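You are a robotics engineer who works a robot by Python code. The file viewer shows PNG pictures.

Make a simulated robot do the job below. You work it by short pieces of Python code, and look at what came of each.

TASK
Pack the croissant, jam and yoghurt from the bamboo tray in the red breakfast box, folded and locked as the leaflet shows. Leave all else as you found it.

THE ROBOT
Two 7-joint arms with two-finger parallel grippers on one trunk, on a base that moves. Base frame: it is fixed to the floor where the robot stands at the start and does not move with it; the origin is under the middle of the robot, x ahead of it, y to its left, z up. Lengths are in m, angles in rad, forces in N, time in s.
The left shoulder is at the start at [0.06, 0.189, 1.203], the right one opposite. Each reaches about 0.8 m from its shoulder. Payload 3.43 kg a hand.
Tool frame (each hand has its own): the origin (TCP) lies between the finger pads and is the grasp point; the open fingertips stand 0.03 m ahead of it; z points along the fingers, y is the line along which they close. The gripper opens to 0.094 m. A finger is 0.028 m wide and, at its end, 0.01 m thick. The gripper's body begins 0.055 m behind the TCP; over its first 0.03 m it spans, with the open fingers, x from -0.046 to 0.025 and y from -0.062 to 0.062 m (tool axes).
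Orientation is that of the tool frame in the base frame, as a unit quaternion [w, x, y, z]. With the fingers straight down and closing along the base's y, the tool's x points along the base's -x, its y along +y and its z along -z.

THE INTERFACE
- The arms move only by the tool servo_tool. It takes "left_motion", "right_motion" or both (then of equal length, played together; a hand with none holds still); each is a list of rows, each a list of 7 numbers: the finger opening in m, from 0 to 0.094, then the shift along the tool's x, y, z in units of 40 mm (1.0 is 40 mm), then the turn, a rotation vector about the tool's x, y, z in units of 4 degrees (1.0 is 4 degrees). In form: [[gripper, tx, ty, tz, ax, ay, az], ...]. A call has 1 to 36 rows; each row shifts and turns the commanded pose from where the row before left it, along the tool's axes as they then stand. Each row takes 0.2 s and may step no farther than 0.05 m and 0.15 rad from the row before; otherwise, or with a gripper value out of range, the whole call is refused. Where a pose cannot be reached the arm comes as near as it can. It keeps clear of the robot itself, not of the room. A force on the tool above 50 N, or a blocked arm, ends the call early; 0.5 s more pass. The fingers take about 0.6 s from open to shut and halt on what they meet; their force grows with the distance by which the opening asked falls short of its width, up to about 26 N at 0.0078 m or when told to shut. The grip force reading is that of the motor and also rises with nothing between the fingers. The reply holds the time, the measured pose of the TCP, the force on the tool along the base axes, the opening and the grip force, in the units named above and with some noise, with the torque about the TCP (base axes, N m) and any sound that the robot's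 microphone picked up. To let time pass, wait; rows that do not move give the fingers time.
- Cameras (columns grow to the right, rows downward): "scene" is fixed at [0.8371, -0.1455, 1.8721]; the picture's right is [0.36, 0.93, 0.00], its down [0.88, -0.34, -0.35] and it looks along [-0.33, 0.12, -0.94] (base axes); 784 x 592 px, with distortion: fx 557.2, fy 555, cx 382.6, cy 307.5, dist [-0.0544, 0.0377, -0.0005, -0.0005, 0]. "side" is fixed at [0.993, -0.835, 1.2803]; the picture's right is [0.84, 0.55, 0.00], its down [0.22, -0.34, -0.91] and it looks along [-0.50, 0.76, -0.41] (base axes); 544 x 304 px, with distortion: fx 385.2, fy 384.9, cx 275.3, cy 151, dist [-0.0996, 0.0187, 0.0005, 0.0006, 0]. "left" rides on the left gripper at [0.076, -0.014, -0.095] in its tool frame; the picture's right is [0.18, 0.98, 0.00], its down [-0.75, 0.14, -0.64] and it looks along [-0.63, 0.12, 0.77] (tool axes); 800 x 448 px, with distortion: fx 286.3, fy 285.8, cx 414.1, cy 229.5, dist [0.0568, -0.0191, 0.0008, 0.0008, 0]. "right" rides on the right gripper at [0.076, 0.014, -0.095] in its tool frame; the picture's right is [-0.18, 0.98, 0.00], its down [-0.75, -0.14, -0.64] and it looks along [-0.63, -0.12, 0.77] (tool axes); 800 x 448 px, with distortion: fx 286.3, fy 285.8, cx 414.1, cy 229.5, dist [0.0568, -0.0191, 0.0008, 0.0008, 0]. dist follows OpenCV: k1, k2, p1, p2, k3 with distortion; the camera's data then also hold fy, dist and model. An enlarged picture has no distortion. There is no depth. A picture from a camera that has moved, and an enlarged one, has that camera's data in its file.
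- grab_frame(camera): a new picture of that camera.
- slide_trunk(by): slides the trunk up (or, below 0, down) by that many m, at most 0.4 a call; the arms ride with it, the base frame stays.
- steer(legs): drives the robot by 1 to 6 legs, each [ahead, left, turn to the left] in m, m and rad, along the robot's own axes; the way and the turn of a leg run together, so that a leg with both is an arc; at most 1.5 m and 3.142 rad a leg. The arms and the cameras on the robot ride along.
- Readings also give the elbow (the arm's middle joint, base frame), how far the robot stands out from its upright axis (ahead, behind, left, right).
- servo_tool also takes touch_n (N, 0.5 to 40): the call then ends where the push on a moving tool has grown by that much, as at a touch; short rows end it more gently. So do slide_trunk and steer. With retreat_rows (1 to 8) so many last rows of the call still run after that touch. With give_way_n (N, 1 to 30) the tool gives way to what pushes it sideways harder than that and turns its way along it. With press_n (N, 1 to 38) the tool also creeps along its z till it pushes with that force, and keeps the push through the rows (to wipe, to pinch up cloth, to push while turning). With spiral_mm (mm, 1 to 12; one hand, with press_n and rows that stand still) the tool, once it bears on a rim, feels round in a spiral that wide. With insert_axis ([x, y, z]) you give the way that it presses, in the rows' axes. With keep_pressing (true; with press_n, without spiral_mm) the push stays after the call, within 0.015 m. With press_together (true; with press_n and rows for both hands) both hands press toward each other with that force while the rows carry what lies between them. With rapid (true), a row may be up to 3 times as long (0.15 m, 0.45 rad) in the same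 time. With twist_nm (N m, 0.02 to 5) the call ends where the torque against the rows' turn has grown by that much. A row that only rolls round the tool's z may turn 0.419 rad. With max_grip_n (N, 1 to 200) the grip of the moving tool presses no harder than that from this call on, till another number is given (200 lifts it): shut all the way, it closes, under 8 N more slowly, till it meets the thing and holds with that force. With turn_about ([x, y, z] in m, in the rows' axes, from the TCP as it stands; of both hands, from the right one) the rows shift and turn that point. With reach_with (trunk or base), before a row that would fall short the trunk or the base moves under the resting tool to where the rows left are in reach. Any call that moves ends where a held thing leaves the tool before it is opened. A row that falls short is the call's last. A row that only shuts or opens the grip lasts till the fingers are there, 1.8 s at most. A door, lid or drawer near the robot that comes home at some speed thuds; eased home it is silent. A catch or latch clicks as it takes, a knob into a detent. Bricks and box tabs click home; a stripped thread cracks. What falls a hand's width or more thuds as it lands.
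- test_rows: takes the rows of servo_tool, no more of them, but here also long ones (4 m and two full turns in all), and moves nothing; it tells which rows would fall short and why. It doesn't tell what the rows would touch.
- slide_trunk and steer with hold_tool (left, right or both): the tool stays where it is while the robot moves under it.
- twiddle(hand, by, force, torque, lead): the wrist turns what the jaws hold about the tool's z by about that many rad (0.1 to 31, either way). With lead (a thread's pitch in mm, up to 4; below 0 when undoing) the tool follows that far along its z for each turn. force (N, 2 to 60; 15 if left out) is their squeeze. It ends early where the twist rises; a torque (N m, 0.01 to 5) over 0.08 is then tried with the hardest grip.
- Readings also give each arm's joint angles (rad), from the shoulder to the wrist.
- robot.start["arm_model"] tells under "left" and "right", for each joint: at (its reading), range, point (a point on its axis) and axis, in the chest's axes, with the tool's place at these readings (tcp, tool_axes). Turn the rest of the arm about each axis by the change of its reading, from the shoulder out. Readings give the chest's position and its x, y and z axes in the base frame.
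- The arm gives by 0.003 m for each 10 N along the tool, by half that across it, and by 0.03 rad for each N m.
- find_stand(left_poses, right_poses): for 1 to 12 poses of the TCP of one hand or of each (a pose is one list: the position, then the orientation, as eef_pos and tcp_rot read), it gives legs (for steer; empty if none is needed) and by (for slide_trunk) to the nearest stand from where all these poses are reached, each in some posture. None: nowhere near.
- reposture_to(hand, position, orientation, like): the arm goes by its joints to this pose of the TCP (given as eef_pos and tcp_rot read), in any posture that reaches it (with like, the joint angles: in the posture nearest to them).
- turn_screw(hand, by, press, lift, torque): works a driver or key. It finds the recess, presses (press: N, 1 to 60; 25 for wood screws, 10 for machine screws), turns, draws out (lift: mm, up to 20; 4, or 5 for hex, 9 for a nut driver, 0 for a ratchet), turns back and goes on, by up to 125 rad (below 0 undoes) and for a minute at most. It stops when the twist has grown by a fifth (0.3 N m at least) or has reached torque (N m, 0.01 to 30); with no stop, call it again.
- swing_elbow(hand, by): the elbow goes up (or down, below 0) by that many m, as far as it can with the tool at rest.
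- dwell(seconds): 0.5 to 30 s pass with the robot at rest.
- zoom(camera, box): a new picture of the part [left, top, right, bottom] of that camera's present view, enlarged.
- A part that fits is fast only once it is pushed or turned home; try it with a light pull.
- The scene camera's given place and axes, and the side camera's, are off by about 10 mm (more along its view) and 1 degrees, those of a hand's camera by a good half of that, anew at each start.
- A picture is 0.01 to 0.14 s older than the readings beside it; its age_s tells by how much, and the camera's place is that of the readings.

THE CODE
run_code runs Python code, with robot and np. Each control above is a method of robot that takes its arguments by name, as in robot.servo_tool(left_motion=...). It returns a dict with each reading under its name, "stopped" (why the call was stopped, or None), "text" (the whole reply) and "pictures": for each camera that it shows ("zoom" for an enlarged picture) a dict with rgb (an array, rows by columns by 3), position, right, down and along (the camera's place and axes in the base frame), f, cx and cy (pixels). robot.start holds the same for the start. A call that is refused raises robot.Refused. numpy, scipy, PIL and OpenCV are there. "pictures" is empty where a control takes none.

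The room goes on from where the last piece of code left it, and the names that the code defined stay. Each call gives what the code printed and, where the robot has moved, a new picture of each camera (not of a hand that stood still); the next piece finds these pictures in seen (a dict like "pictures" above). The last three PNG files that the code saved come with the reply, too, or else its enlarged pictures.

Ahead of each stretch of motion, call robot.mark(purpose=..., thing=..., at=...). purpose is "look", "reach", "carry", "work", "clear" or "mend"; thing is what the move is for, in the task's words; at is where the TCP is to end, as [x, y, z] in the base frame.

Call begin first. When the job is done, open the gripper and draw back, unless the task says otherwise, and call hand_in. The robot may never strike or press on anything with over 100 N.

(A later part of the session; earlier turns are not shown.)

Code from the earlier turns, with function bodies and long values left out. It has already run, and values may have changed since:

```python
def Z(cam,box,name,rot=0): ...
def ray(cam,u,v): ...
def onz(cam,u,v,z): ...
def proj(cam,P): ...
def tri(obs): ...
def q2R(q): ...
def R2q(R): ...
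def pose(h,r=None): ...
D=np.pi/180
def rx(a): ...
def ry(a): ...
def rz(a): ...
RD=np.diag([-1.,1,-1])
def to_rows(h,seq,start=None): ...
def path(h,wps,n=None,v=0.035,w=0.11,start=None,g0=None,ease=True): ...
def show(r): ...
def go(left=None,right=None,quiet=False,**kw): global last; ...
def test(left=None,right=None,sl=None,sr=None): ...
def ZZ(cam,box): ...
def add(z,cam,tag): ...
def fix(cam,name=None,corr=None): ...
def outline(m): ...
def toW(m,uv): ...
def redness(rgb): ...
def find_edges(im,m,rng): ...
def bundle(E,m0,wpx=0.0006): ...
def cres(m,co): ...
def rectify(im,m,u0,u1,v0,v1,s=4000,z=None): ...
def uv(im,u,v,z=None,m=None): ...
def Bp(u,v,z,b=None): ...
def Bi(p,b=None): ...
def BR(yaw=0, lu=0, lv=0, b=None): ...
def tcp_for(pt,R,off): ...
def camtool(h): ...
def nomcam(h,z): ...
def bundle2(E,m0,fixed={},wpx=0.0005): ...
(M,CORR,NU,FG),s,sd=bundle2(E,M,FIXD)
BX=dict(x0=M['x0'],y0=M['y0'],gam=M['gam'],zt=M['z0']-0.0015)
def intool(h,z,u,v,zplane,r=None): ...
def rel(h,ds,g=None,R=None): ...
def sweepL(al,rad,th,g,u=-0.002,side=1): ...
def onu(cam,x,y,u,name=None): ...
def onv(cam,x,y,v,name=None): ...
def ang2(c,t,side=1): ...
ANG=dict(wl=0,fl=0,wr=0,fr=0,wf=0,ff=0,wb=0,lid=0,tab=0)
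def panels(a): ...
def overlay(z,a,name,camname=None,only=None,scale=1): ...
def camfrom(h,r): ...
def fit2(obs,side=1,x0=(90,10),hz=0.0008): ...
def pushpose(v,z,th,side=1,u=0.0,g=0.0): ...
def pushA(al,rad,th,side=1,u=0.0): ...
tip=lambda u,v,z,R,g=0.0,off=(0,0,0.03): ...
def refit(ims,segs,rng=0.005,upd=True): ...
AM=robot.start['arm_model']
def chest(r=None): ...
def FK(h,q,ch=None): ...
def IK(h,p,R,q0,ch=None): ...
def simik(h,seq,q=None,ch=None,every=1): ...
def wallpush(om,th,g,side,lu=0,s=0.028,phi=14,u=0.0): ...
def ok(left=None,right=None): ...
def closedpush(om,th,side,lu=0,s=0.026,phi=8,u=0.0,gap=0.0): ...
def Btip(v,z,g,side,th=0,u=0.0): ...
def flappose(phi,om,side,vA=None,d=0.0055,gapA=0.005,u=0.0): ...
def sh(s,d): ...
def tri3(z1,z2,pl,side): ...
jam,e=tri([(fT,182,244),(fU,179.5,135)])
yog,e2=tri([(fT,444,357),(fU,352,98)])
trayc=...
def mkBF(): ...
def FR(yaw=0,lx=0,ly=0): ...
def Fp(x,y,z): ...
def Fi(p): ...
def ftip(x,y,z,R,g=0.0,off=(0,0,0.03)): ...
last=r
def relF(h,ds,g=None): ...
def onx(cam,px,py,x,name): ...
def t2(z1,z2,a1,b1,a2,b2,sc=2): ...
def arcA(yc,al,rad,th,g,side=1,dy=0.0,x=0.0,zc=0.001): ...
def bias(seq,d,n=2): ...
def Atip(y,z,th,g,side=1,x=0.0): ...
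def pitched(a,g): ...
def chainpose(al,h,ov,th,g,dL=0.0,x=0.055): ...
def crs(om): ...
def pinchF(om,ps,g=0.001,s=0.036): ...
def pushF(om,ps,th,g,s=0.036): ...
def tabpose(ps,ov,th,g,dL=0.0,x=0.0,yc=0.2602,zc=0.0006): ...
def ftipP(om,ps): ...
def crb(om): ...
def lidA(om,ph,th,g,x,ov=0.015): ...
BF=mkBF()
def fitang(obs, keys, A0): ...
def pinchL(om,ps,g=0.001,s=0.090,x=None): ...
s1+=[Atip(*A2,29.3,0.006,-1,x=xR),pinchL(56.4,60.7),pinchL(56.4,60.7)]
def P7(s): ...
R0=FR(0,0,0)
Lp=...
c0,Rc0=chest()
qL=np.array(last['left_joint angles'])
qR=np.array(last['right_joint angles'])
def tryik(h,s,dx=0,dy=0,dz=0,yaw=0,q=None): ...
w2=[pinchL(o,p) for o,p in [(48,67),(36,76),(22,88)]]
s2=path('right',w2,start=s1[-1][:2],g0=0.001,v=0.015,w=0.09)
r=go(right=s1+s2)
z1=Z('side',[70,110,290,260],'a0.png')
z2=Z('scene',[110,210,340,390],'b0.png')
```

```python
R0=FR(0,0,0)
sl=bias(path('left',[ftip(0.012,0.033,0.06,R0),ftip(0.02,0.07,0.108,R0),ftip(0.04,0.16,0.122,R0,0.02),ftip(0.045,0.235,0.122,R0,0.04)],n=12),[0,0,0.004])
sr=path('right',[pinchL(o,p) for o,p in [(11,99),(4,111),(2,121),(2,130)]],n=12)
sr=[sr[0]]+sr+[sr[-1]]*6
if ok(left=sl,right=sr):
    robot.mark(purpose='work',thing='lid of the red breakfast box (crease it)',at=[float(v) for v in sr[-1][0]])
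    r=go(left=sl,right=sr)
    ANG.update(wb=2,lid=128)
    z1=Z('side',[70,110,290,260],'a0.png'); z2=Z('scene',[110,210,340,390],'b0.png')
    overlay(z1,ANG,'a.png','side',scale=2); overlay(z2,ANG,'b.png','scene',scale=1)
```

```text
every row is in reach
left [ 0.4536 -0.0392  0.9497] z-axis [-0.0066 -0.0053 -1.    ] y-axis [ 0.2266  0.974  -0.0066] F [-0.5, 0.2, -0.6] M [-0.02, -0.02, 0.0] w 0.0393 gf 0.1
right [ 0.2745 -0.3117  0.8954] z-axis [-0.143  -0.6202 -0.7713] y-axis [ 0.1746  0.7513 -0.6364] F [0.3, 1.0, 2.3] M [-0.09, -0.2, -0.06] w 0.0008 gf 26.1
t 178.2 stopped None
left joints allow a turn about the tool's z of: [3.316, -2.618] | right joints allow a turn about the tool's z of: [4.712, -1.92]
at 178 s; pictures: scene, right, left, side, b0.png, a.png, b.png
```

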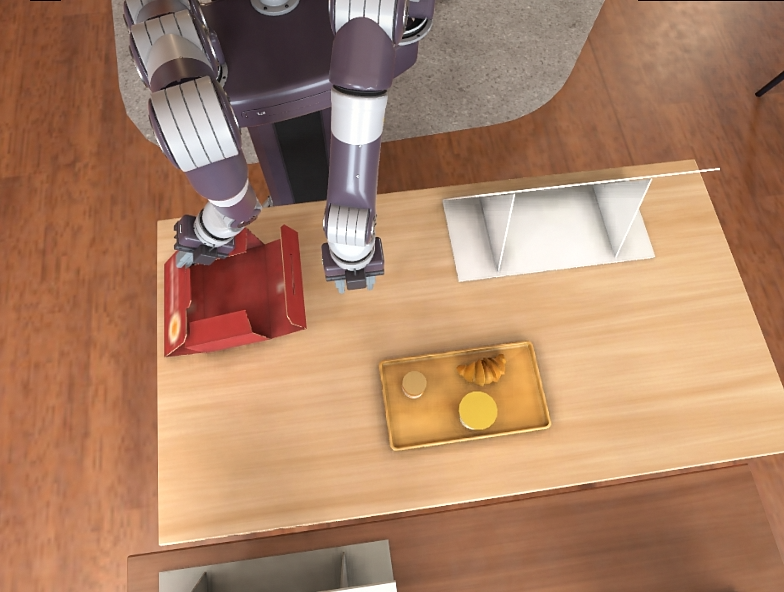

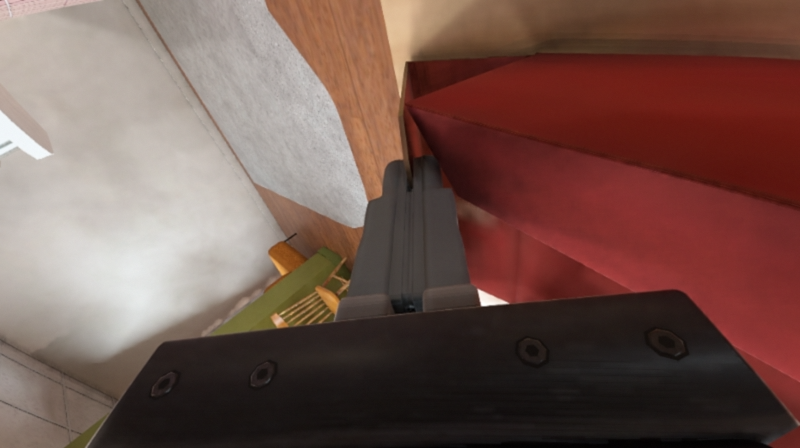

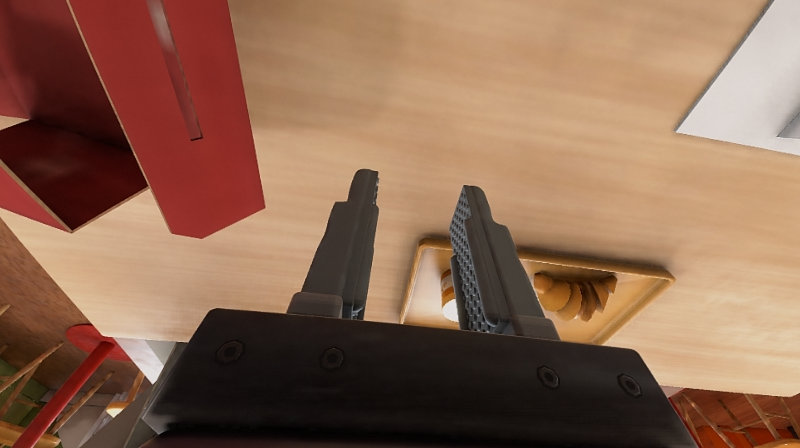

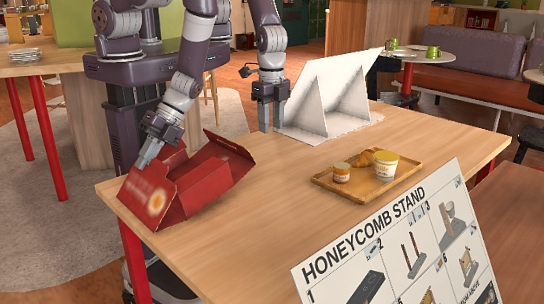

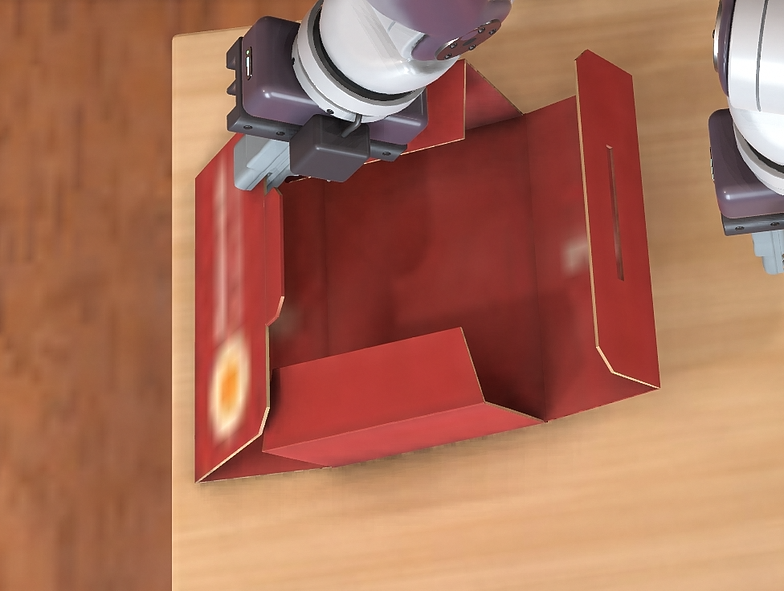

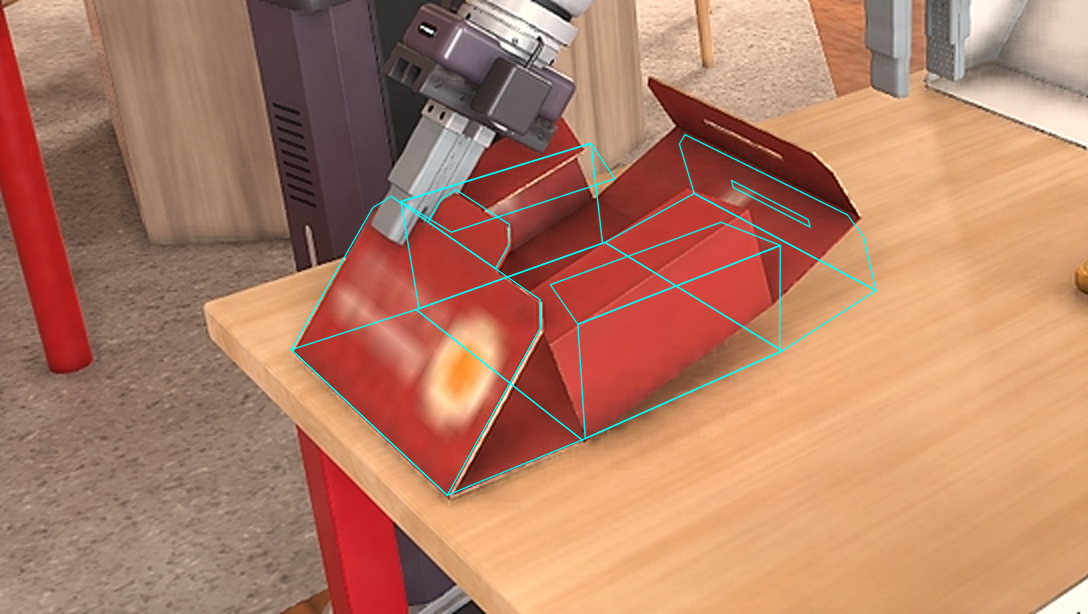

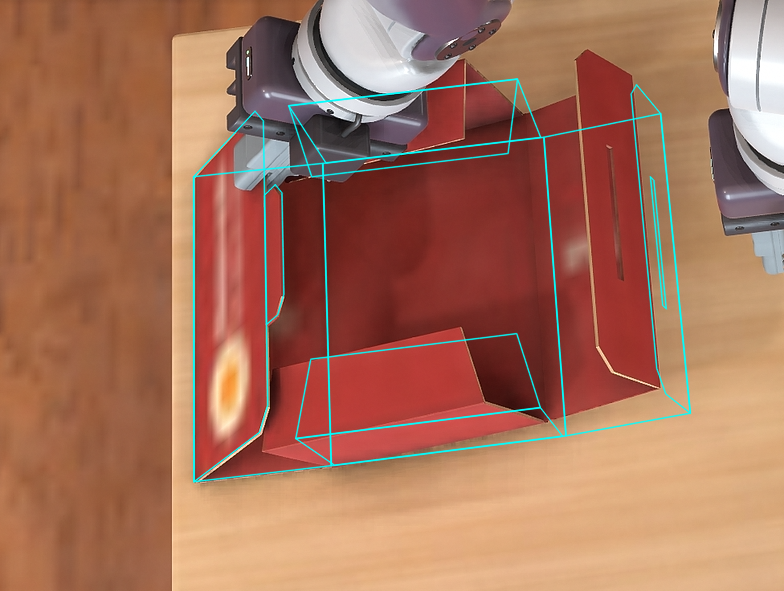

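```python
qL=np.array(last['left_joint angles']); qR=np.array(last['right_joint angles'])
def shf(s,d): return (s[0]+rz(BF['gam'])@np.array(d,float),s[1],s[2])
for dx,off in ((0,(0,0,0)),(0.11,(0,0,0)),(0.11,(0.08,0.0,0)),(0.11,(0.08,0.08,0)),(0.11,(0.12,0.05,0))):
    print('drive',dx,'box shift',off)
    for nm,h,s in [('Ra','right',ftip(0,-0.16,0.04,FR(0,0,-30))),('Rb','right',ftip(0,-0.10,0.09,FR(0,0,-30))),('Rc','right',ftip(0,-0.04,0.085,FR(0,0,-30))),('Rd','right',ftip(0,-0.03,0.08,FR(0,0,-8))),
                   ('La','left',ftip(0,0.16,0.03,FR(0,0,30))),('Lb','left',ftip(0,0.075,0.06,FR(0,0,25))),('Lbox','left',ftip(0,-0.03,0.02,FR(0,-10,0)))]:
        q,ep,er,pts=tryik(h,shf(s,off),dx=dx); print('  ',nm,q.round(2),round(ep,4),round(er,3),'elbow',pts[3].round(2),'wrist',pts[5].round(2))
```

```text
drive 0 box shift (0, 0, 0)
   Ra [ 0.97  1.28 -0.21  1.82  0.6   0.71 -1.28] 0.0 0.0 elbow [ 0.23 -0.44  1.3 ] wrist [ 0.29 -0.53  1.04]
   Rb [ 0.85  1.09 -0.2   2.06  0.74  0.65 -1.31] 0.0 0.0 elbow [ 0.25 -0.4   1.35] wrist [ 0.3  -0.47  1.09]
   Rc [ 0.7   1.06 -0.16  2.16  0.98  0.56 -1.43] 0.0 0.0 elbow [ 0.28 -0.37  1.36] wrist [ 0.32 -0.41  1.09]
   Rd [ 0.42  0.94 -0.13  2.3   1.2   0.15 -1.39] 0.0 0.0 elbow [ 0.3  -0.3   1.38] wrist [ 0.34 -0.32  1.11]
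   La [-0.45  0.7   1.07  0.92  1.05  0.6  -0.71] 0.0 0.0 elbow [0.28 0.08 1.26] wrist [0.42 0.01 1.03]
   Lb [-0.68  0.74  0.84  1.01  0.89  0.52 -0.33] 0.0 0.0 elbow [0.26 0.02 1.29] wrist [ 0.4  -0.09  1.07]
   Lbox [-1.08  1.29  0.25  0.82 -0.21  0.67  1.  ] 0.0 0.0 elbow [ 0.21 -0.09  1.22] wrist [ 0.31 -0.28  1.05]
drive 0.11 box shift (0, 0, 0)
   Ra [ 1.22  1.22 -0.19  2.03 -2.62 -0.59  1.65] 0.0 0.0 elbow [ 0.27 -0.47  1.31] wrist [ 0.29 -0.53  1.04]
   Rb [ 1.11  1.04 -0.18  2.3  -2.44 -0.51  1.56] 0.0 0.0 elbow [ 0.29 -0.44  1.36] wrist [ 0.3  -0.47  1.09]
   Rc [ 0.97  1.05 -0.18  2.45 -2.01 -0.42  1.24] 0.0 0.0 elbow [ 0.33 -0.42  1.36] wrist [ 0.32 -0.41  1.09]
   Rd [ 0.64  0.84  0.08  2.54 -0.46 -0.29  0.04] 0.0 0.0 elbow [ 0.38 -0.35  1.38] wrist [ 0.34 -0.32  1.11]
   La [-0.61  0.27  1.63  0.9   1.32  0.5  -0.85] 0.0 0.0 elbow [0.32 0.08 1.28] wrist [0.42 0.01 1.03]
   Lb [-0.88  0.32  1.41  0.93  1.05  0.4  -0.32] 0.0 0.0 elbow [0.3  0.03 1.3 ] wrist [ 0.4  -0.09  1.07]
   Lbox [-1.28  1.08  0.45  0.99 -0.29  0.55  1.29] 0.0 0.0 elbow [ 0.25 -0.1   1.25] wrist [ 0.31 -0.28  1.05]
drive 0.11 box shift (0.08, 0.0, 0)
   Ra [ 1.06  1.28 -0.21  1.83  0.54  0.72 -1.31] 0.0 0.0 elbow [ 0.32 -0.46  1.3 ] wrist [ 0.37 -0.54  1.04]
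   Rb [ 0.95  1.08 -0.19  2.08  0.67  0.65 -1.35] 0.0 0.0 elbow [ 0.33 -0.42  1.35] wrist [ 0.38 -0.49  1.09]
   Rc [ 0.81  1.05 -0.15  2.2   0.93  0.55 -1.5 ] 0.0 0.0 elbow [ 0.36 -0.39  1.36] wrist [ 0.4  -0.43  1.09]
   Rd [ 0.53  0.74  0.23  2.18  1.35  0.14 -1.64] 0.0 0.0 elbow [ 0.39 -0.32  1.38] wrist [ 0.42 -0.34  1.11]
   La [-0.53  0.6   1.23  0.87  1.11  0.56 -0.7 ] 0.0 0.0 elbow [0.37 0.07 1.26] wrist [ 0.5  -0.    1.03]
   Lb [-0.77  0.67  0.94  0.99  0.93  0.48 -0.29] 0.0 0.0 elbow [0.35 0.01 1.29] wrist [ 0.47 -0.11  1.07]
   Lbox [-1.15  1.31  0.24  0.8  -0.21  0.7   1.07] 0.0 0.0 elbow [ 0.3  -0.1   1.22] wrist [ 0.39 -0.29  1.05]
drive 0.11 box shift (0.08, 0.08, 0)
   Ra [ 0.9   1.21 -0.16  2.04  0.83  0.56 -1.48] 0.0 0.0 elbow [ 0.36 -0.43  1.31] wrist [ 0.39 -0.47  1.04]
   Rb [ 0.75  1.02 -0.14  2.24  1.02  0.53 -1.54] 0.0 0.0 elbow [ 0.37 -0.38  1.36] wrist [ 0.4  -0.41  1.09]
   Rc [ 0.58  0.99 -0.07  2.3   1.36  0.5  -1.72] 0.0 0.0 elbow [ 0.4  -0.34  1.36] wrist [ 0.42 -0.35  1.09]
   Rd [ 0.25  0.56  0.53  2.05  1.52  0.14 -1.53] 0.0 0.0 elbow [ 0.4  -0.25  1.38] wrist [ 0.44 -0.26  1.11]
   La [-0.32  0.57  1.22  0.97  1.06  0.61 -0.87] 0.0 0.0 elbow [0.39 0.11 1.27] wrist [0.52 0.07 1.03]
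   Lb [-0.59  0.53  1.11  1.04  0.96  0.51 -0.51] 0.0 0.0 elbow [0.36 0.06 1.3 ] wrist [ 0.49 -0.03  1.07]
   Lbox [-1.04  1.02  0.51  1.05 -0.28  0.46  1.06] 0.0 0.0 elbow [ 0.32 -0.07  1.26] wrist [ 0.4  -0.22  1.05]
drive 0.11 box shift (0.12, 0.05, 0)
   Ra [ 0.9   1.27 -0.21  1.84  0.66  0.69 -1.28] 0.0 0.0 elbow [ 0.36 -0.43  1.3 ] wrist [ 0.42 -0.51  1.04]
   Rb [ 0.77  1.08 -0.2   2.07  0.8   0.64 -1.3 ] 0.0 0.0 elbow [ 0.37 -0.39  1.35] wrist [ 0.43 -0.45  1.09]
   Rc [ 0.62  1.06 -0.16  2.16  1.05  0.56 -1.42] 0.0 0.0 elbow [ 0.4  -0.35  1.36] wrist [ 0.45 -0.39  1.09]
   Rd [ 0.34  0.97 -0.16  2.28  1.09  0.15 -1.19] 0.0 0.0 elbow [ 0.42 -0.28  1.38] wrist [ 0.47 -0.3   1.11]
   La [-0.38  0.75  0.99  0.94  1.01  0.63 -0.73] 0.0 0.0 elbow [0.41 0.09 1.26] wrist [0.55 0.03 1.03]
   Lb [-0.62  0.76  0.82  1.03  0.87  0.54 -0.37] 0.0 0.0 elbow [0.39 0.03 1.29] wrist [ 0.52 -0.07  1.07]
   Lbox [-1.03  1.25  0.29  0.87 -0.21  0.63  0.96] 0.0 0.0 elbow [ 0.33 -0.08  1.23] wrist [ 0.44 -0.26  1.05]
at 178 s; pictures: none, as the robot has not moved
```

```python
eF=lambda ps:np.array([-np.cos(ps*D),np.sin(ps*D)]); nF=lambda ps:np.array([-np.sin(ps*D),-np.cos(ps*D)])
xT=0.022
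def Lc(P,lam,x=None,g=0.0):
    R=FR(-90,0,lam); return (tcp_for(Fp(xT if x is None else x,P[0],P[1]),R,[0.0135,0,0.03]),R,g)
def Lface(E,ps,lam,ov,so=0.0):
    a=np.array([np.sin(lam*D),np.cos(lam*D)]); m=np.array([a[1],-a[0]])
    return Lc(E+0.0245*eF(ps)+0.001*nF(ps)-ov*a-so*m,lam)
def Lcorner(E,ps,lam,r): return Lc(E+r*eF(ps)+0.001*nF(ps),lam)
omH,psH=5,60
c_=crb(omH); E=np.array([-c_[0],c_[1]])+0.11*eF(psH); print(E)
sr=path('right',[pinchL(o,p) for o,p in [(3,110),(5,85),(omH,psH)]],n=14)
p0=Lface(E,60,30,0.021,0.005)
wl_=[ftip(0.04,0.10,0.175,FR(-25,0,8),0.02),ftip(0.03,-0.08,0.185,FR(-65,0,22),0.0),Lc(E+[-0.016,0.052],30),p0]
sl=path('left',wl_,n=22)
test(left=sl,right=sr)
fold=[Lface(E,60,30,0.012),Lface(E,85,31,0.0105),Lcorner(E,122,33,0.0155),Lcorner(E,150,38,0.017),Lcorner(E,180,43,0.018),Lcorner(E,205,48,0.019),Lcorner(E,222,52,0.020)]
sf=path('left',fold,start=p0[:2],g0=0.0,n=13)
test(left=sl+sf,right=sr)
for i,(a,b) in enumerate(zip(sl+sf,sr+[sr[-1]]*30)):
    wa=a[0]-0.177*a[1][:,2]; wb=b[0]-0.177*b[1][:,2]
    if i%2==0: print(i,Fi(a[0]+0.03*a[1][:,2]).round(3),'wrist gap',np.linalg.norm(wa-wb).round(3),'cam',Fi(a[0]+a[1]@[0.076,-0.014,-0.095]).round(3))
q=simik('left',sl+sf,every=4)
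```

```text
[-0.2047  0.103 ]
left hand would fall short: row 17, 18, 19, 20, 22 (row 17: joint 6 at its end (1 is at the shoulder); short by 0.012 m and 0.035 rad; no clear posture reaches the last pose from here; it does with the base 0.0 m ahead and -0.3 to the left and the trunk moved by 0.15; with reach_with the robot looks for a place from which the rows are in reach)
left hand would fall short: row 17, 18, 19, 20, 22 (row 17: joint 6 at its end (1 is at the shoulder); short by 0.012 m and 0.035 rad; no clear posture reaches the last pose from here; it does with the base 0.1 m ahead and 0.0 to the left and the trunk moved by -0.3; with reach_with the robot looks for a place from which the rows are in reach)
0 [0.045 0.224 0.125] wrist gap 0.244 cam [-0.031  0.214  0.25 ]
2 [0.043 0.176 0.15 ] wrist gap 0.245 cam [-0.034  0.184  0.274]
4 [0.041 0.124 0.17 ] wrist gap 0.255 cam [-0.035  0.151  0.293]
6 [0.039 0.077 0.177] wrist gap 0.27 cam [-0.035  0.123  0.295]
8 [0.037 0.034 0.18 ] wrist gap 0.293 cam [-0.033  0.098  0.292]
10 [ 0.035 -0.008  0.183] wrist gap 0.321 cam [-0.028  0.074  0.287]
12 [ 0.032 -0.052  0.184] wrist gap 0.34 cam [-0.02   0.046  0.281]
14 [ 0.029 -0.104  0.185] wrist gap 0.311 cam [-0.012  0.006  0.273]
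16 [ 0.025 -0.173  0.178] wrist gap 0.255 cam [-0.005 -0.053  0.258]
18 [ 0.022 -0.227  0.165] wrist gap 0.21 cam [ 0.005 -0.1    0.237]
20 [ 0.022 -0.243  0.127] wrist gap 0.186 cam [ 0.008 -0.115  0.197]
22 [ 0.022 -0.241  0.117] wrist gap 0.186 cam [ 0.008 -0.112  0.187]
24 [ 0.022 -0.22   0.125] wrist gap 0.209 cam [ 0.008 -0.09   0.192]
26 [ 0.022 -0.204  0.123] wrist gap 0.233 cam [ 0.008 -0.07   0.181]
28 [ 0.022 -0.199  0.118] wrist gap 0.249 cam [ 0.008 -0.06   0.165]
30 [ 0.022 -0.196  0.111] wrist gap 0.263 cam [ 0.008 -0.054  0.146]
32 [ 0.022 -0.197  0.104] wrist gap 0.275 cam [ 0.008 -0.052  0.128]
34 [ 0.022 -0.197  0.101] wrist gap 0.281 cam [ 0.008 -0.052  0.118]
0 [-0.54  0.73  0.43  1.34  0.03  0.64  0.26] 0.0 0.0
4 [-0.69  0.72  0.36  1.26  0.15  0.75  0.  ] 0.0 0.0
8 [-0.81  0.81  0.32  1.13  0.26  0.76 -0.29] 0.0 0.0
12 [-0.91  0.95  0.25  0.94  0.37  0.8  -0.59] 0.0 0.0
16 [-1.04  1.48 -0.21  0.6   0.38  0.93 -0.73] 0.0037 0.025
17 [-1.08  1.57 -0.21  0.45  0.38  0.93 -0.76] 0.0112 0.061
18 [-1.1   1.64 -0.21  0.34  0.39  0.92 -0.82] 0.0194 0.086
19 [-1.11  1.67 -0.21  0.34  0.41  0.86 -0.87] 0.0246 0.105
20 [-1.11  1.71 -0.21  0.34  0.42  0.81 -0.88] 0.029 0.119
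21 [-1.11  1.73 -0.21  0.34  0.42  0.79 -0.89] 0.0308 0.124
22 [-1.11  1.72 -0.21  0.34  0.42  0.8  -0.89] 0.0288 0.117
23 [-1.1   1.71 -0.21  0.34  0.43  0.83 -0.9 ] 0.024 0.099
24 [-1.08  1.71 -0.21  0.34  0.45  0.85 -0.93] 0.0167 0.07
25 [-1.06  1.72 -0.21  0.34  0.49  0.87 -0.97] 0.0097 0.042
26 [-1.04  1.73 -0.21  0.34  0.54  0.86 -1.02] 0.0052 0.022
27 [-1.03  1.74 -0.21  0.34  0.6   0.86 -1.07] 0.0017 0.007
28 [-1.02  1.62 -0.1   0.46  0.71  0.77 -1.21] 0.0 0.0
32 [-0.98  1.49  0.15  0.5   1.12  0.67 -1.63] 0.0 0.0
at 178 s; pictures: scene, side
```

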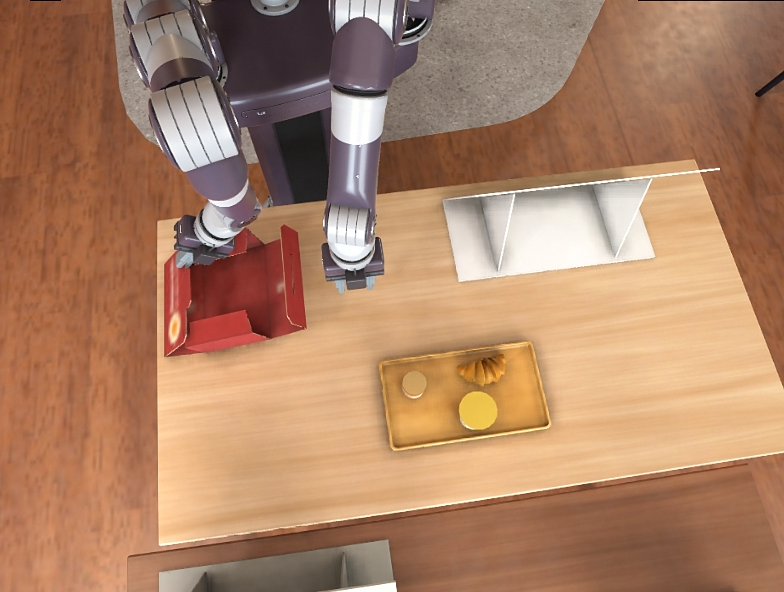

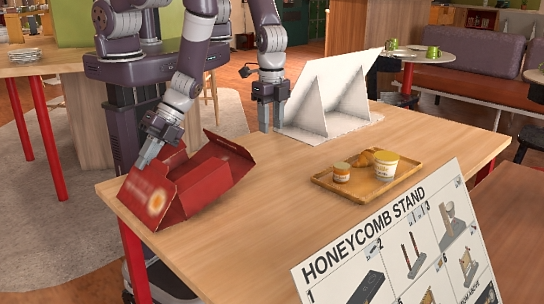

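```python
BX0=dict(BX); BF0=dict(BF)
dS=0.065
srw=[shf(pinchL(3,112),[0,0.012,0]),shf(pinchL(5,88),[0,0.042,0]),shf(pinchL(omH,psH),[0,dS,0])]
sr=path('right',srw,n=15)
c=Fp(0,dS,0); BX.update(x0=c[0],y0=c[1]); BF=mkBF()
p0=Lface(E,60,30,0.021,0.005)
wl_=[ftip(0.04,0.075,0.17,FR(-25,0,8),0.02),ftip(0.03,-0.08,0.18,FR(-65,0,22),0.0),Lc(E+[-0.016,0.048],30),p0]
sl=path('left',wl_,n=21)
fold=[Lface(E,60,30,0.012),Lface(E,85,31,0.0105),Lcorner(E,122,33,0.0155),Lcorner(E,150,38,0.017),Lcorner(E,180,43,0.018),Lcorner(E,205,48,0.019),Lcorner(E,222,52,0.020)]
sf=path('left',fold,start=p0[:2],g0=0.0,n=13)
test(left=sl+sf,right=sr)
for i,(a,b) in enumerate(zip(sl+sf,sr+[sr[-1]]*30)):
    wa=a[0]-0.177*a[1][:,2]; wb=b[0]-0.177*b[1][:,2]
    if i%2==0: print(i,Fi(a[0]+0.03*a[1][:,2]).round(3),'wrist gap',np.linalg.norm(wa-wb).round(3),'cam',Fi(a[0]+a[1]@[0.076,-0.014,-0.095]).round(3),'R tip',Fi(b[0]+0.03*b[1][:,2]).round(3))
q=simik('left',sl+sf,every=4); q=simik('right',sr,every=3)
```

```text
every row is in reach
0 [0.045 0.162 0.124] wrist gap 0.245 cam [-0.031  0.152  0.25 ] R tip [-0.066 -0.158  0.074]
2 [0.043 0.129 0.148] wrist gap 0.251 cam [-0.034  0.137  0.272] R tip [-0.066 -0.166  0.084]
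4 [0.041 0.09  0.167] wrist gap 0.26 cam [-0.035  0.119  0.289] R tip [-0.066 -0.171  0.091]
6 [0.039 0.052 0.172] wrist gap 0.267 cam [-0.035  0.101  0.29 ] R tip [-0.066 -0.173  0.096]
8 [0.037 0.015 0.176] wrist gap 0.28 cam [-0.032  0.083  0.286] R tip [-0.066 -0.176  0.098]
10 [ 0.034 -0.023  0.178] wrist gap 0.297 cam [-0.026  0.063  0.281] R tip [-0.066 -0.182  0.096]
12 [ 0.031 -0.066  0.18 ] wrist gap 0.313 cam [-0.018  0.035  0.275] R tip [-0.066 -0.19   0.09 ]
14 [ 0.028 -0.123  0.179] wrist gap 0.294 cam [-0.01  -0.01   0.264] R tip [-0.066 -0.195  0.086]
16 [ 0.024 -0.195  0.17 ] wrist gap 0.235 cam [-0.002 -0.072  0.247] R tip [-0.066 -0.195  0.086]
18 [ 0.022 -0.237  0.151] wrist gap 0.198 cam [ 0.008 -0.108  0.221] R tip [-0.066 -0.195  0.086]
20 [ 0.022 -0.244  0.115] wrist gap 0.183 cam [ 0.008 -0.116  0.185] R tip [-0.066 -0.195  0.086]
22 [ 0.022 -0.232  0.122] wrist gap 0.195 cam [ 0.008 -0.104  0.192] R tip [-0.066 -0.195  0.086]
24 [ 0.022 -0.208  0.124] wrist gap 0.223 cam [ 0.008 -0.077  0.187] R tip [-0.066 -0.195  0.086]
26 [ 0.022 -0.201  0.121] wrist gap 0.241 cam [ 0.008 -0.065  0.173] R tip [-0.066 -0.195  0.086]
28 [ 0.022 -0.197  0.114] wrist gap 0.257 cam [ 0.008 -0.056  0.155] R tip [-0.066 -0.195  0.086]
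30 [ 0.022 -0.196  0.107] wrist gap 0.269 cam [ 0.008 -0.053  0.137] R tip [-0.066 -0.195  0.086]
32 [ 0.022 -0.197  0.102] wrist gap 0.279 cam [ 0.008 -0.052  0.121] R tip [-0.066 -0.195  0.086]
0 [-0.53  0.73  0.43  1.34  0.03  0.64  0.25] 0.0 0.0
4 [-0.63  0.68  0.39  1.32  0.17  0.71 -0.09] 0.0 0.0
8 [-0.73  0.71  0.39  1.24  0.32  0.69 -0.46] 0.0 0.0
12 [-0.82  0.8   0.37  1.09  0.46  0.71 -0.82] 0.0 0.0
16 [-0.99  1.15  0.19  0.71  0.48  0.8  -0.96] 0.0 0.0
20 [-1.04  1.71 -0.21  0.36  0.44  0.93 -0.97] 0.0022 0.01
24 [-0.98  1.34 -0.01  0.85  0.7   0.67 -1.32] 0.0 0.0
28 [-0.92  1.23  0.18  0.92  1.14  0.61 -1.8 ] 0.0 0.0
32 [-0.88  1.24  0.31  0.86  1.46  0.67 -2.12] 0.0 0.0
0 [ 0.01  1.08 -0.02  2.41  1.36 -0.66 -1.03] 0.0 0.0
3 [ 0.26  0.92 -0.02  2.5   1.01 -0.48 -0.99] 0.0 0.0
6 [ 0.54  0.81 -0.01  2.49  0.59 -0.22 -0.88] 0.0 0.0
9 [ 0.78  0.91 -0.21  2.48 -1.8  -0.13  1.24] 0.0 0.0
12 [ 0.98  1.03 -0.23  2.3  -2.38 -0.45  1.64] 0.0 0.0
at 178 s; pictures: scene, side
```

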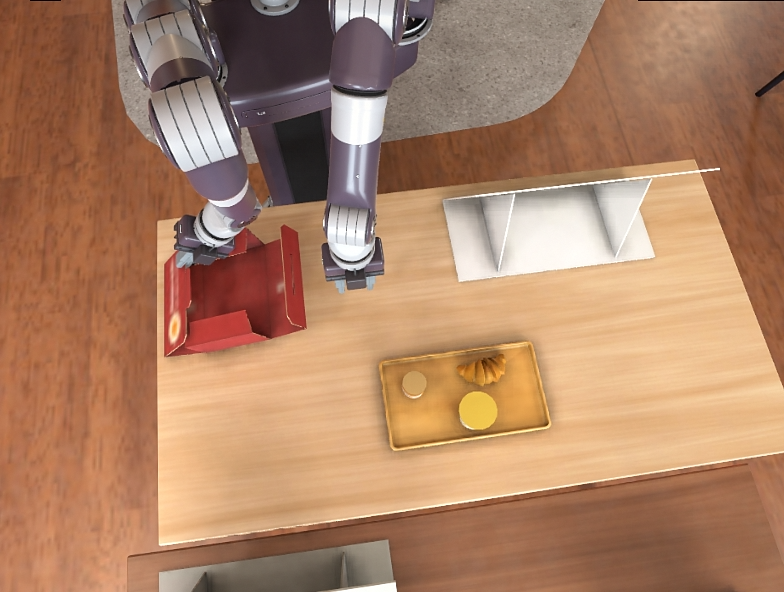

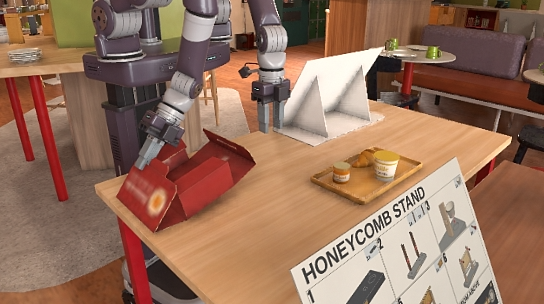

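```python
BX.update(BX0); BF=mkBF()
dS=0.078
srw=[shf(pinchL(3,112),[0,0.014,0]),shf(pinchL(5,88),[0,0.048,0]),shf(pinchL(omH,psH),[0,dS,0])]
sr=path('right',srw,n=15)
c=Fp(0,dS,0); BX.update(x0=c[0],y0=c[1]); BF=mkBF()
p0=Lface(E,60,30,0.021,0.006)
wl_=[ftip(0.04,0.075,0.17,FR(-25,0,8),0.02),ftip(0.03,-0.08,0.18,FR(-65,0,22),0.0),Lc(E+[-0.018,0.048],30),p0]
sl=path('left',wl_,n=21)
if ok(left=sl,right=sr):
    robot.mark(purpose='reach',thing='tab of the red breakfast box',at=[float(v) for v in sl[-1][0]])
    r=go(left=sl,right=sr)
    print(r['right_joint angles'],r['left_joint angles'])
    ANG.update(wb=5,lid=55)
    z1=Z('side',[90,100,290,240],'a0.png'); z2=Z('scene',[130,200,360,380],'b0.png')
    overlay(z1,ANG,'a.png','side',scale=2,only=['wb','lid','tab']); overlay(z2,ANG,'b.png','scene',scale=1,only=['wb','lid','tab'])
```

```text
every row is in reach
left [ 0.3381 -0.408   0.9388] z-axis [-0.1126 -0.4848 -0.8674] y-axis [ 0.9725 -0.233   0.004 ] F [0.3, -0.9, 0.6] M [0.0, -0.04, -0.01] w 0.0 gf 20.4
right [ 0.2601 -0.3698  0.9118] z-axis [ 0.1119  0.483  -0.8684] y-axis [0.2045 0.844  0.4958] F [0.3, 0.4, 0.2] M [-0.05, -0.05, -0.04] w 0.0008 gf 25.9
t 183.6 stopped None
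left joints allow a turn about the tool's z of: [1.92, -4.014] | right joints allow a turn about the tool's z of: [4.363, -1.745]
[1.005, 0.471, 0.859, 1.587, -2.553, -0.689, 1.826] [-1.025, 1.429, 0.089, 0.478, 0.499, 0.817, -1.07]
at 184 s; pictures: scene, right, left, side, b0.png, a.png, b.png
```

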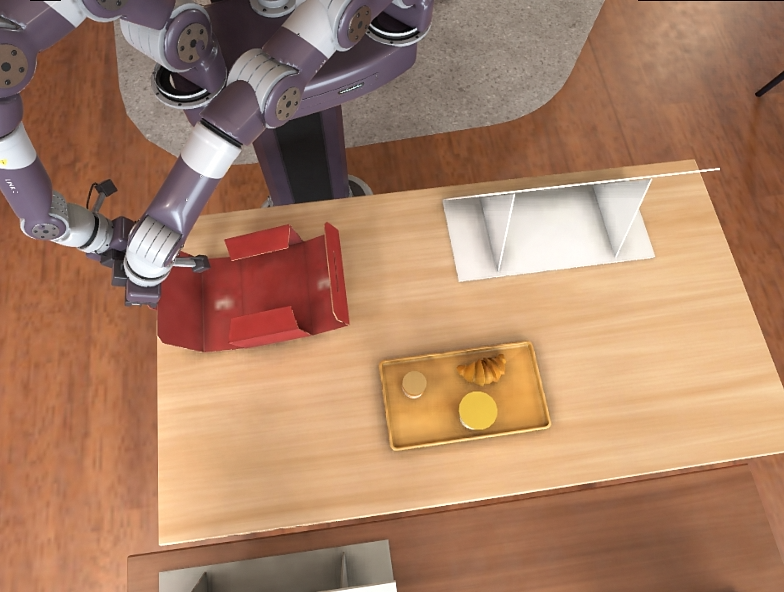

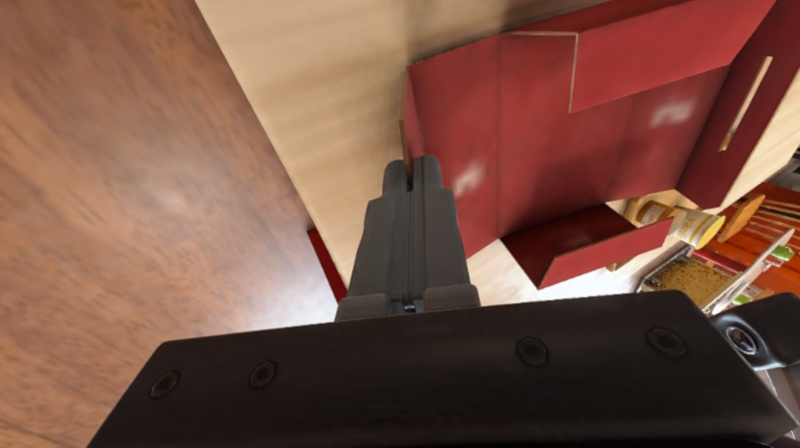

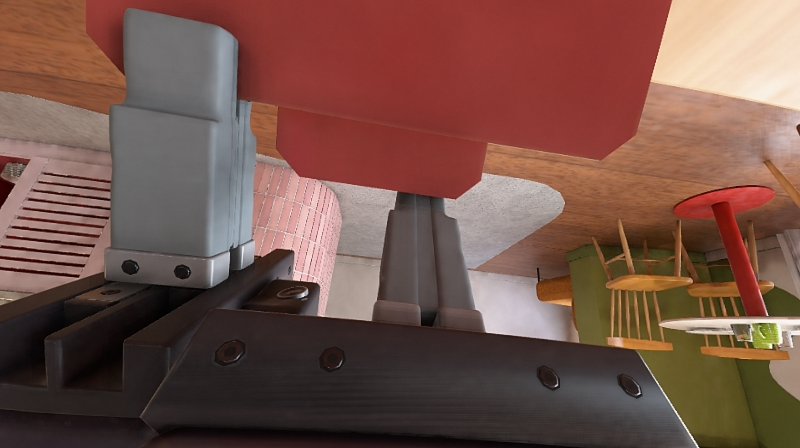

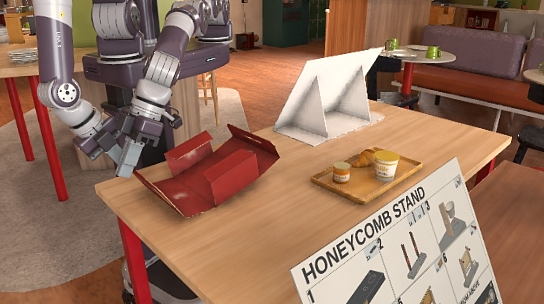

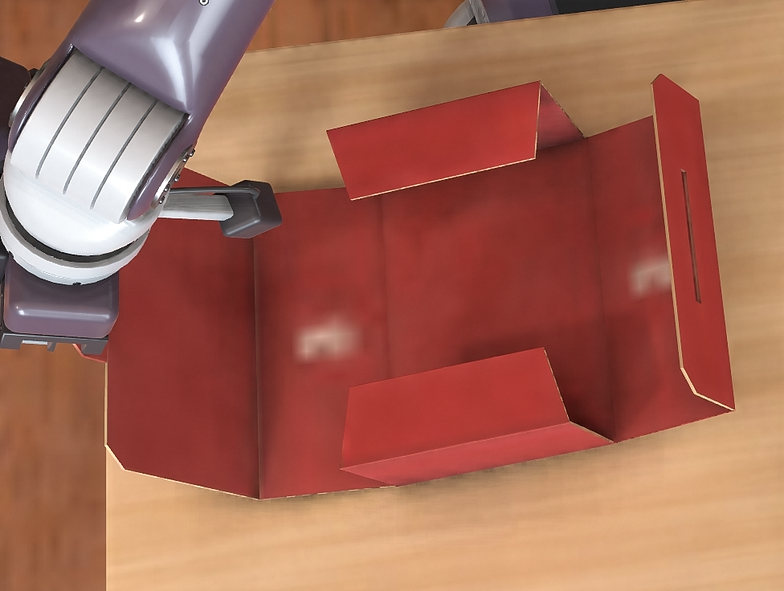

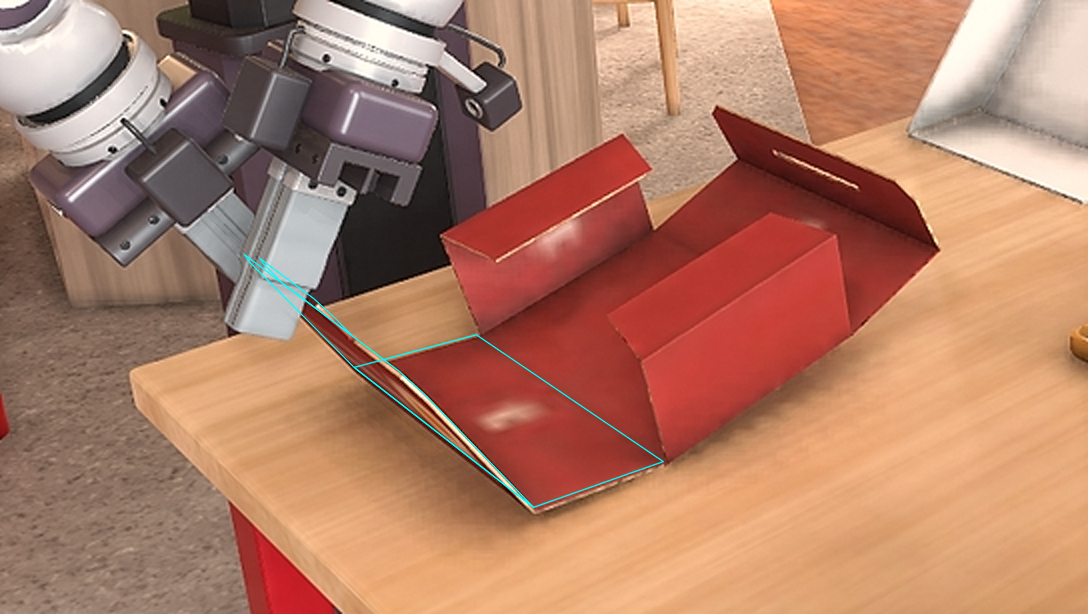

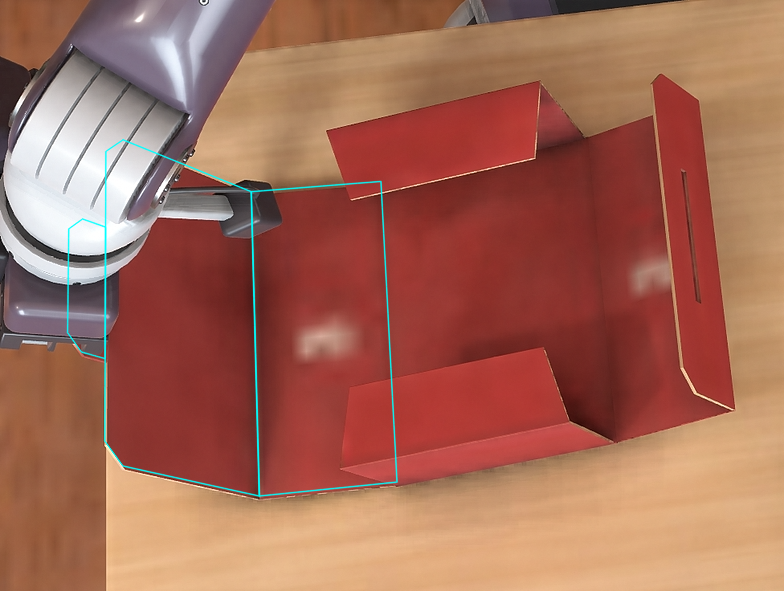

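```python
zl=Z('left',[250,80,650,304],'a.png'); zl=dict(zl)
print(zl['rgb'].shape, CORR.keys())
overlay(zl,ANG,'b.png','left',scale=1,only=['lid','tab'])
```

```text
(448, 800, 3) dict_keys(['scene', 'side', 'left', 'right'])
at 184 s; pictures: a.png, b.png
```

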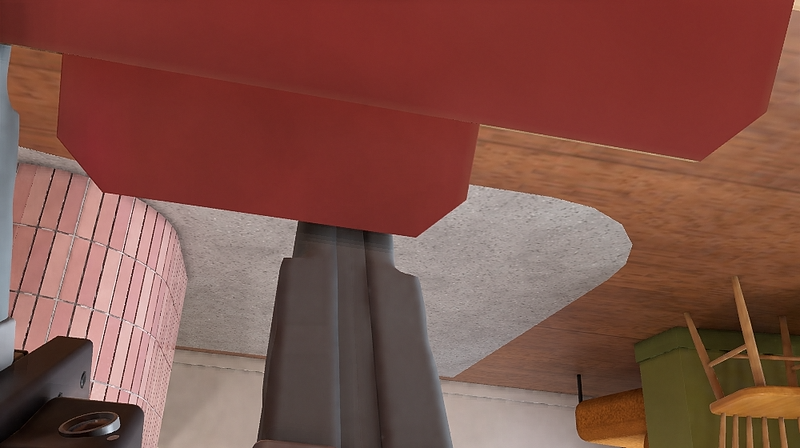

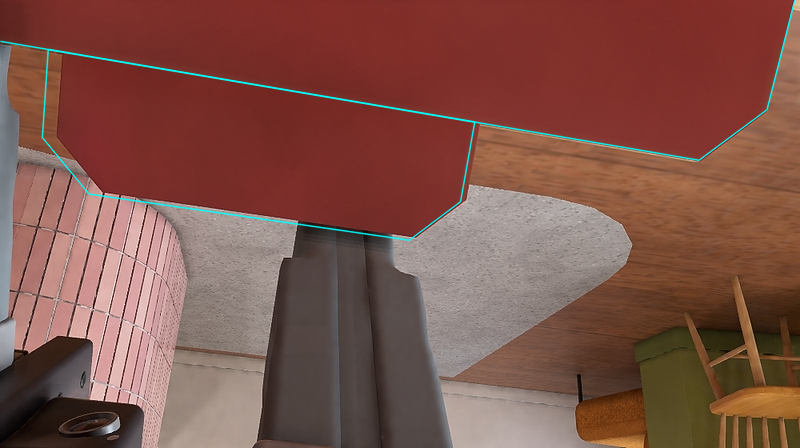

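```python
fold=[Lface(E,60,30,0.0205,0.0035),Lface(E,60,30,0.0118),Lface(E,85,31,0.0105),Lcorner(E,122,33,0.0155),Lcorner(E,150,38,0.017),Lcorner(E,180,43,0.018),Lcorner(E,205,48,0.019),Lcorner(E,220,52,0.020)]
sf=path('left',fold,v=0.008,w=0.08); print(len(sf))
if ok(left=sf):
    robot.mark(purpose='work',thing='tab of the red breakfast box (crease it)',at=[float(v) for v in sf[-1][0]])
    r=go(left=sf,touch_n=6)
    ANG.update(tab=160)
    z1=Z('side',[100,130,200,200],'a0.png'); zl=Z('left',[200,20,700,300],'b0.png')
    overlay(z1,ANG,'a.png','side',scale=2,only=['wb','lid','tab']); overlay(zl,ANG,'b.png','left',scale=1,only=['lid','tab'])
```

```text
13
every row is in reach
left [ 0.3555 -0.3525  0.9221] z-axis [-0.1833 -0.7661 -0.6161] y-axis [ 0.9727 -0.2319 -0.0011] F [0.4, -0.9, 1.5] M [0.0, -0.02, 0.02] w 0.0 gf 20.5
right [ 0.2592 -0.3694  0.9114] z-axis [ 0.1061  0.4838 -0.8687] y-axis [0.2061 0.844  0.4952] F [0.3, 0.1, -0.1] M [0.02, 0.1, 0.06] w 0.0008 gf 25.3
t 187.6 stopped None
left joints allow a turn about the tool's z of: [1.222, -5.236]
at 188 s; pictures: scene, left, side, b0.png, a.png, b.png
```

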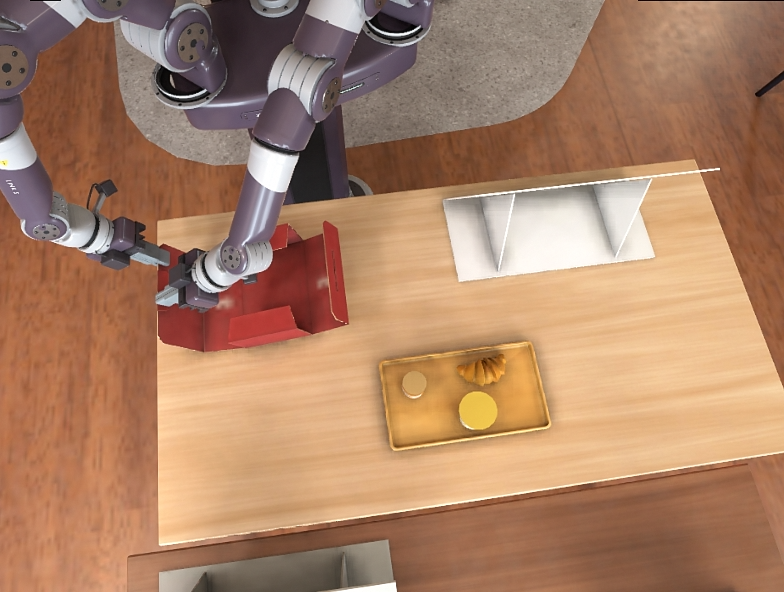

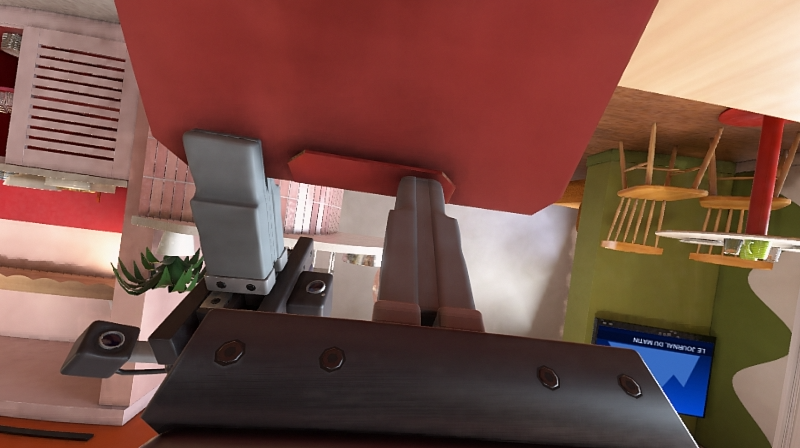

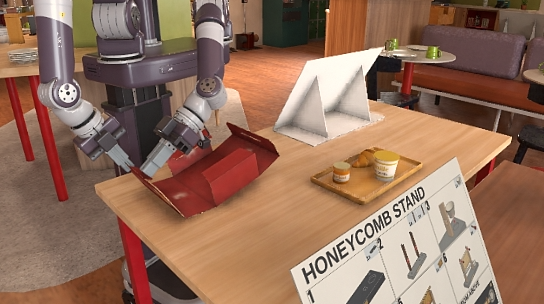

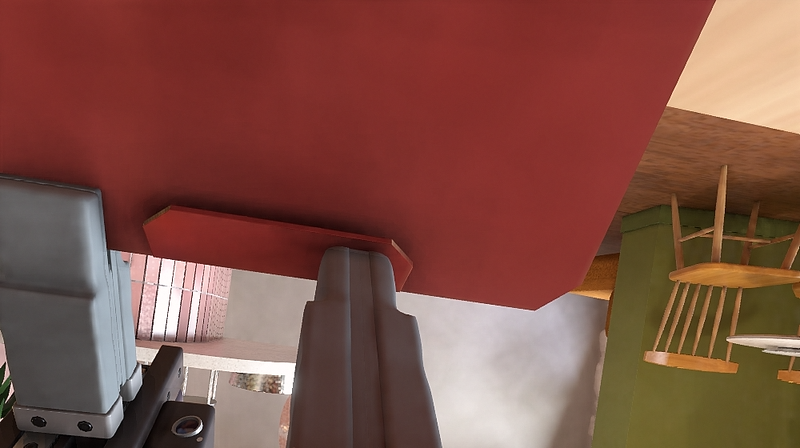

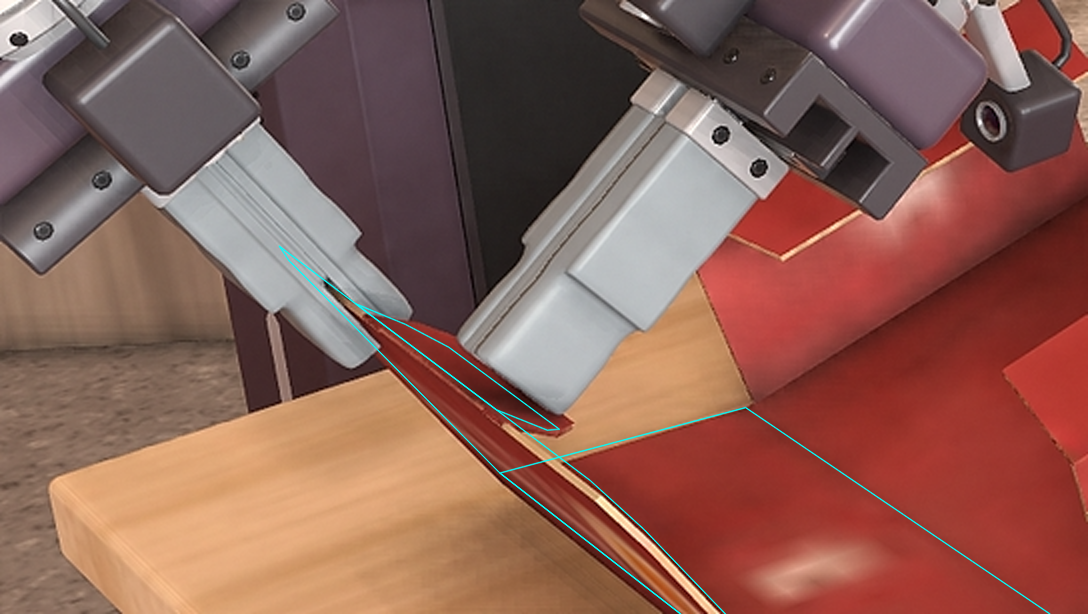

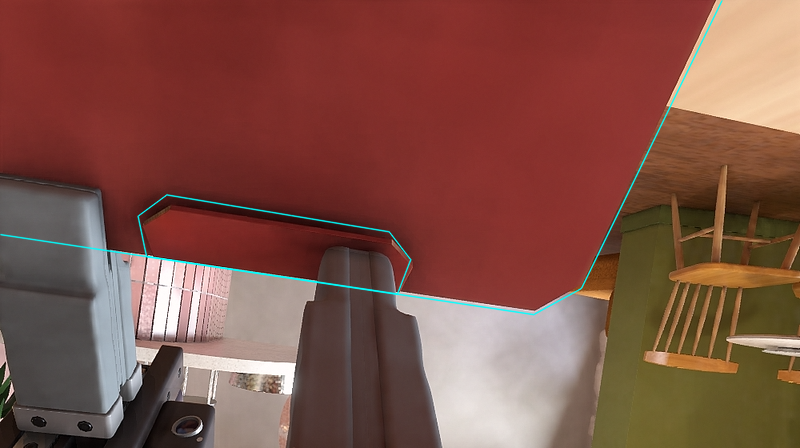

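```python
dn=np.array([0,-0.80,-0.60])
s=relF('left',[dn*k for k in (0.002,0.004,0.006,0.008,0.0095,0.011)])
robot.mark(purpose='work',thing='tab of the red breakfast box (crease it)',at=[float(v) for v in s[-1][0]])
p_before=pose('left')[0]
r=go(left=s,touch_n=3)
print((rz(BF['gam']).T@(pose('left')[0]-p_before)).round(4))
ANG.update(tab=170)
z1=Z('side',[100,130,200,200],'a0.png'); zl=Z('left',[200,20,700,300],'b0.png')
overlay(z1,ANG,'a.png','side',scale=2,only=['wb','lid','tab']); overlay(zl,ANG,'b.png','left',scale=1,only=['lid','tab'])
```

```text
left [ 0.3548 -0.3586  0.9174] z-axis [-0.1846 -0.7666 -0.615 ] y-axis [ 0.9726 -0.2324 -0.0022] F [0.2, 0.9, 1.0] M [0.05, 0.02, 0.03] w 0.0 gf 20.7
right [ 0.2623 -0.3708  0.912 ] z-axis [ 0.1136  0.4807 -0.8695] y-axis [0.2122 0.8432 0.4939] F [0.3, -1.7, 0.3] M [-0.03, 0.07, -0.11] w 0.0008 gf 26.0
t 189.3 stopped stopped in row 6 (left hand): the force on the tool changed by as much as was asked; the commanded pose now lies on the row's line, as far along as the tool got
left joints allow a turn about the tool's z of: [1.222, -5.236] | stopped in row 6 (left hand): the force on the tool changed by as much as was asked; the commanded pose now lies on the row's line, as far along as the tool got
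[ 0.0007 -0.0061 -0.0047]
at 189 s; pictures: scene, left, side, b0.png, a.png, b.png
```

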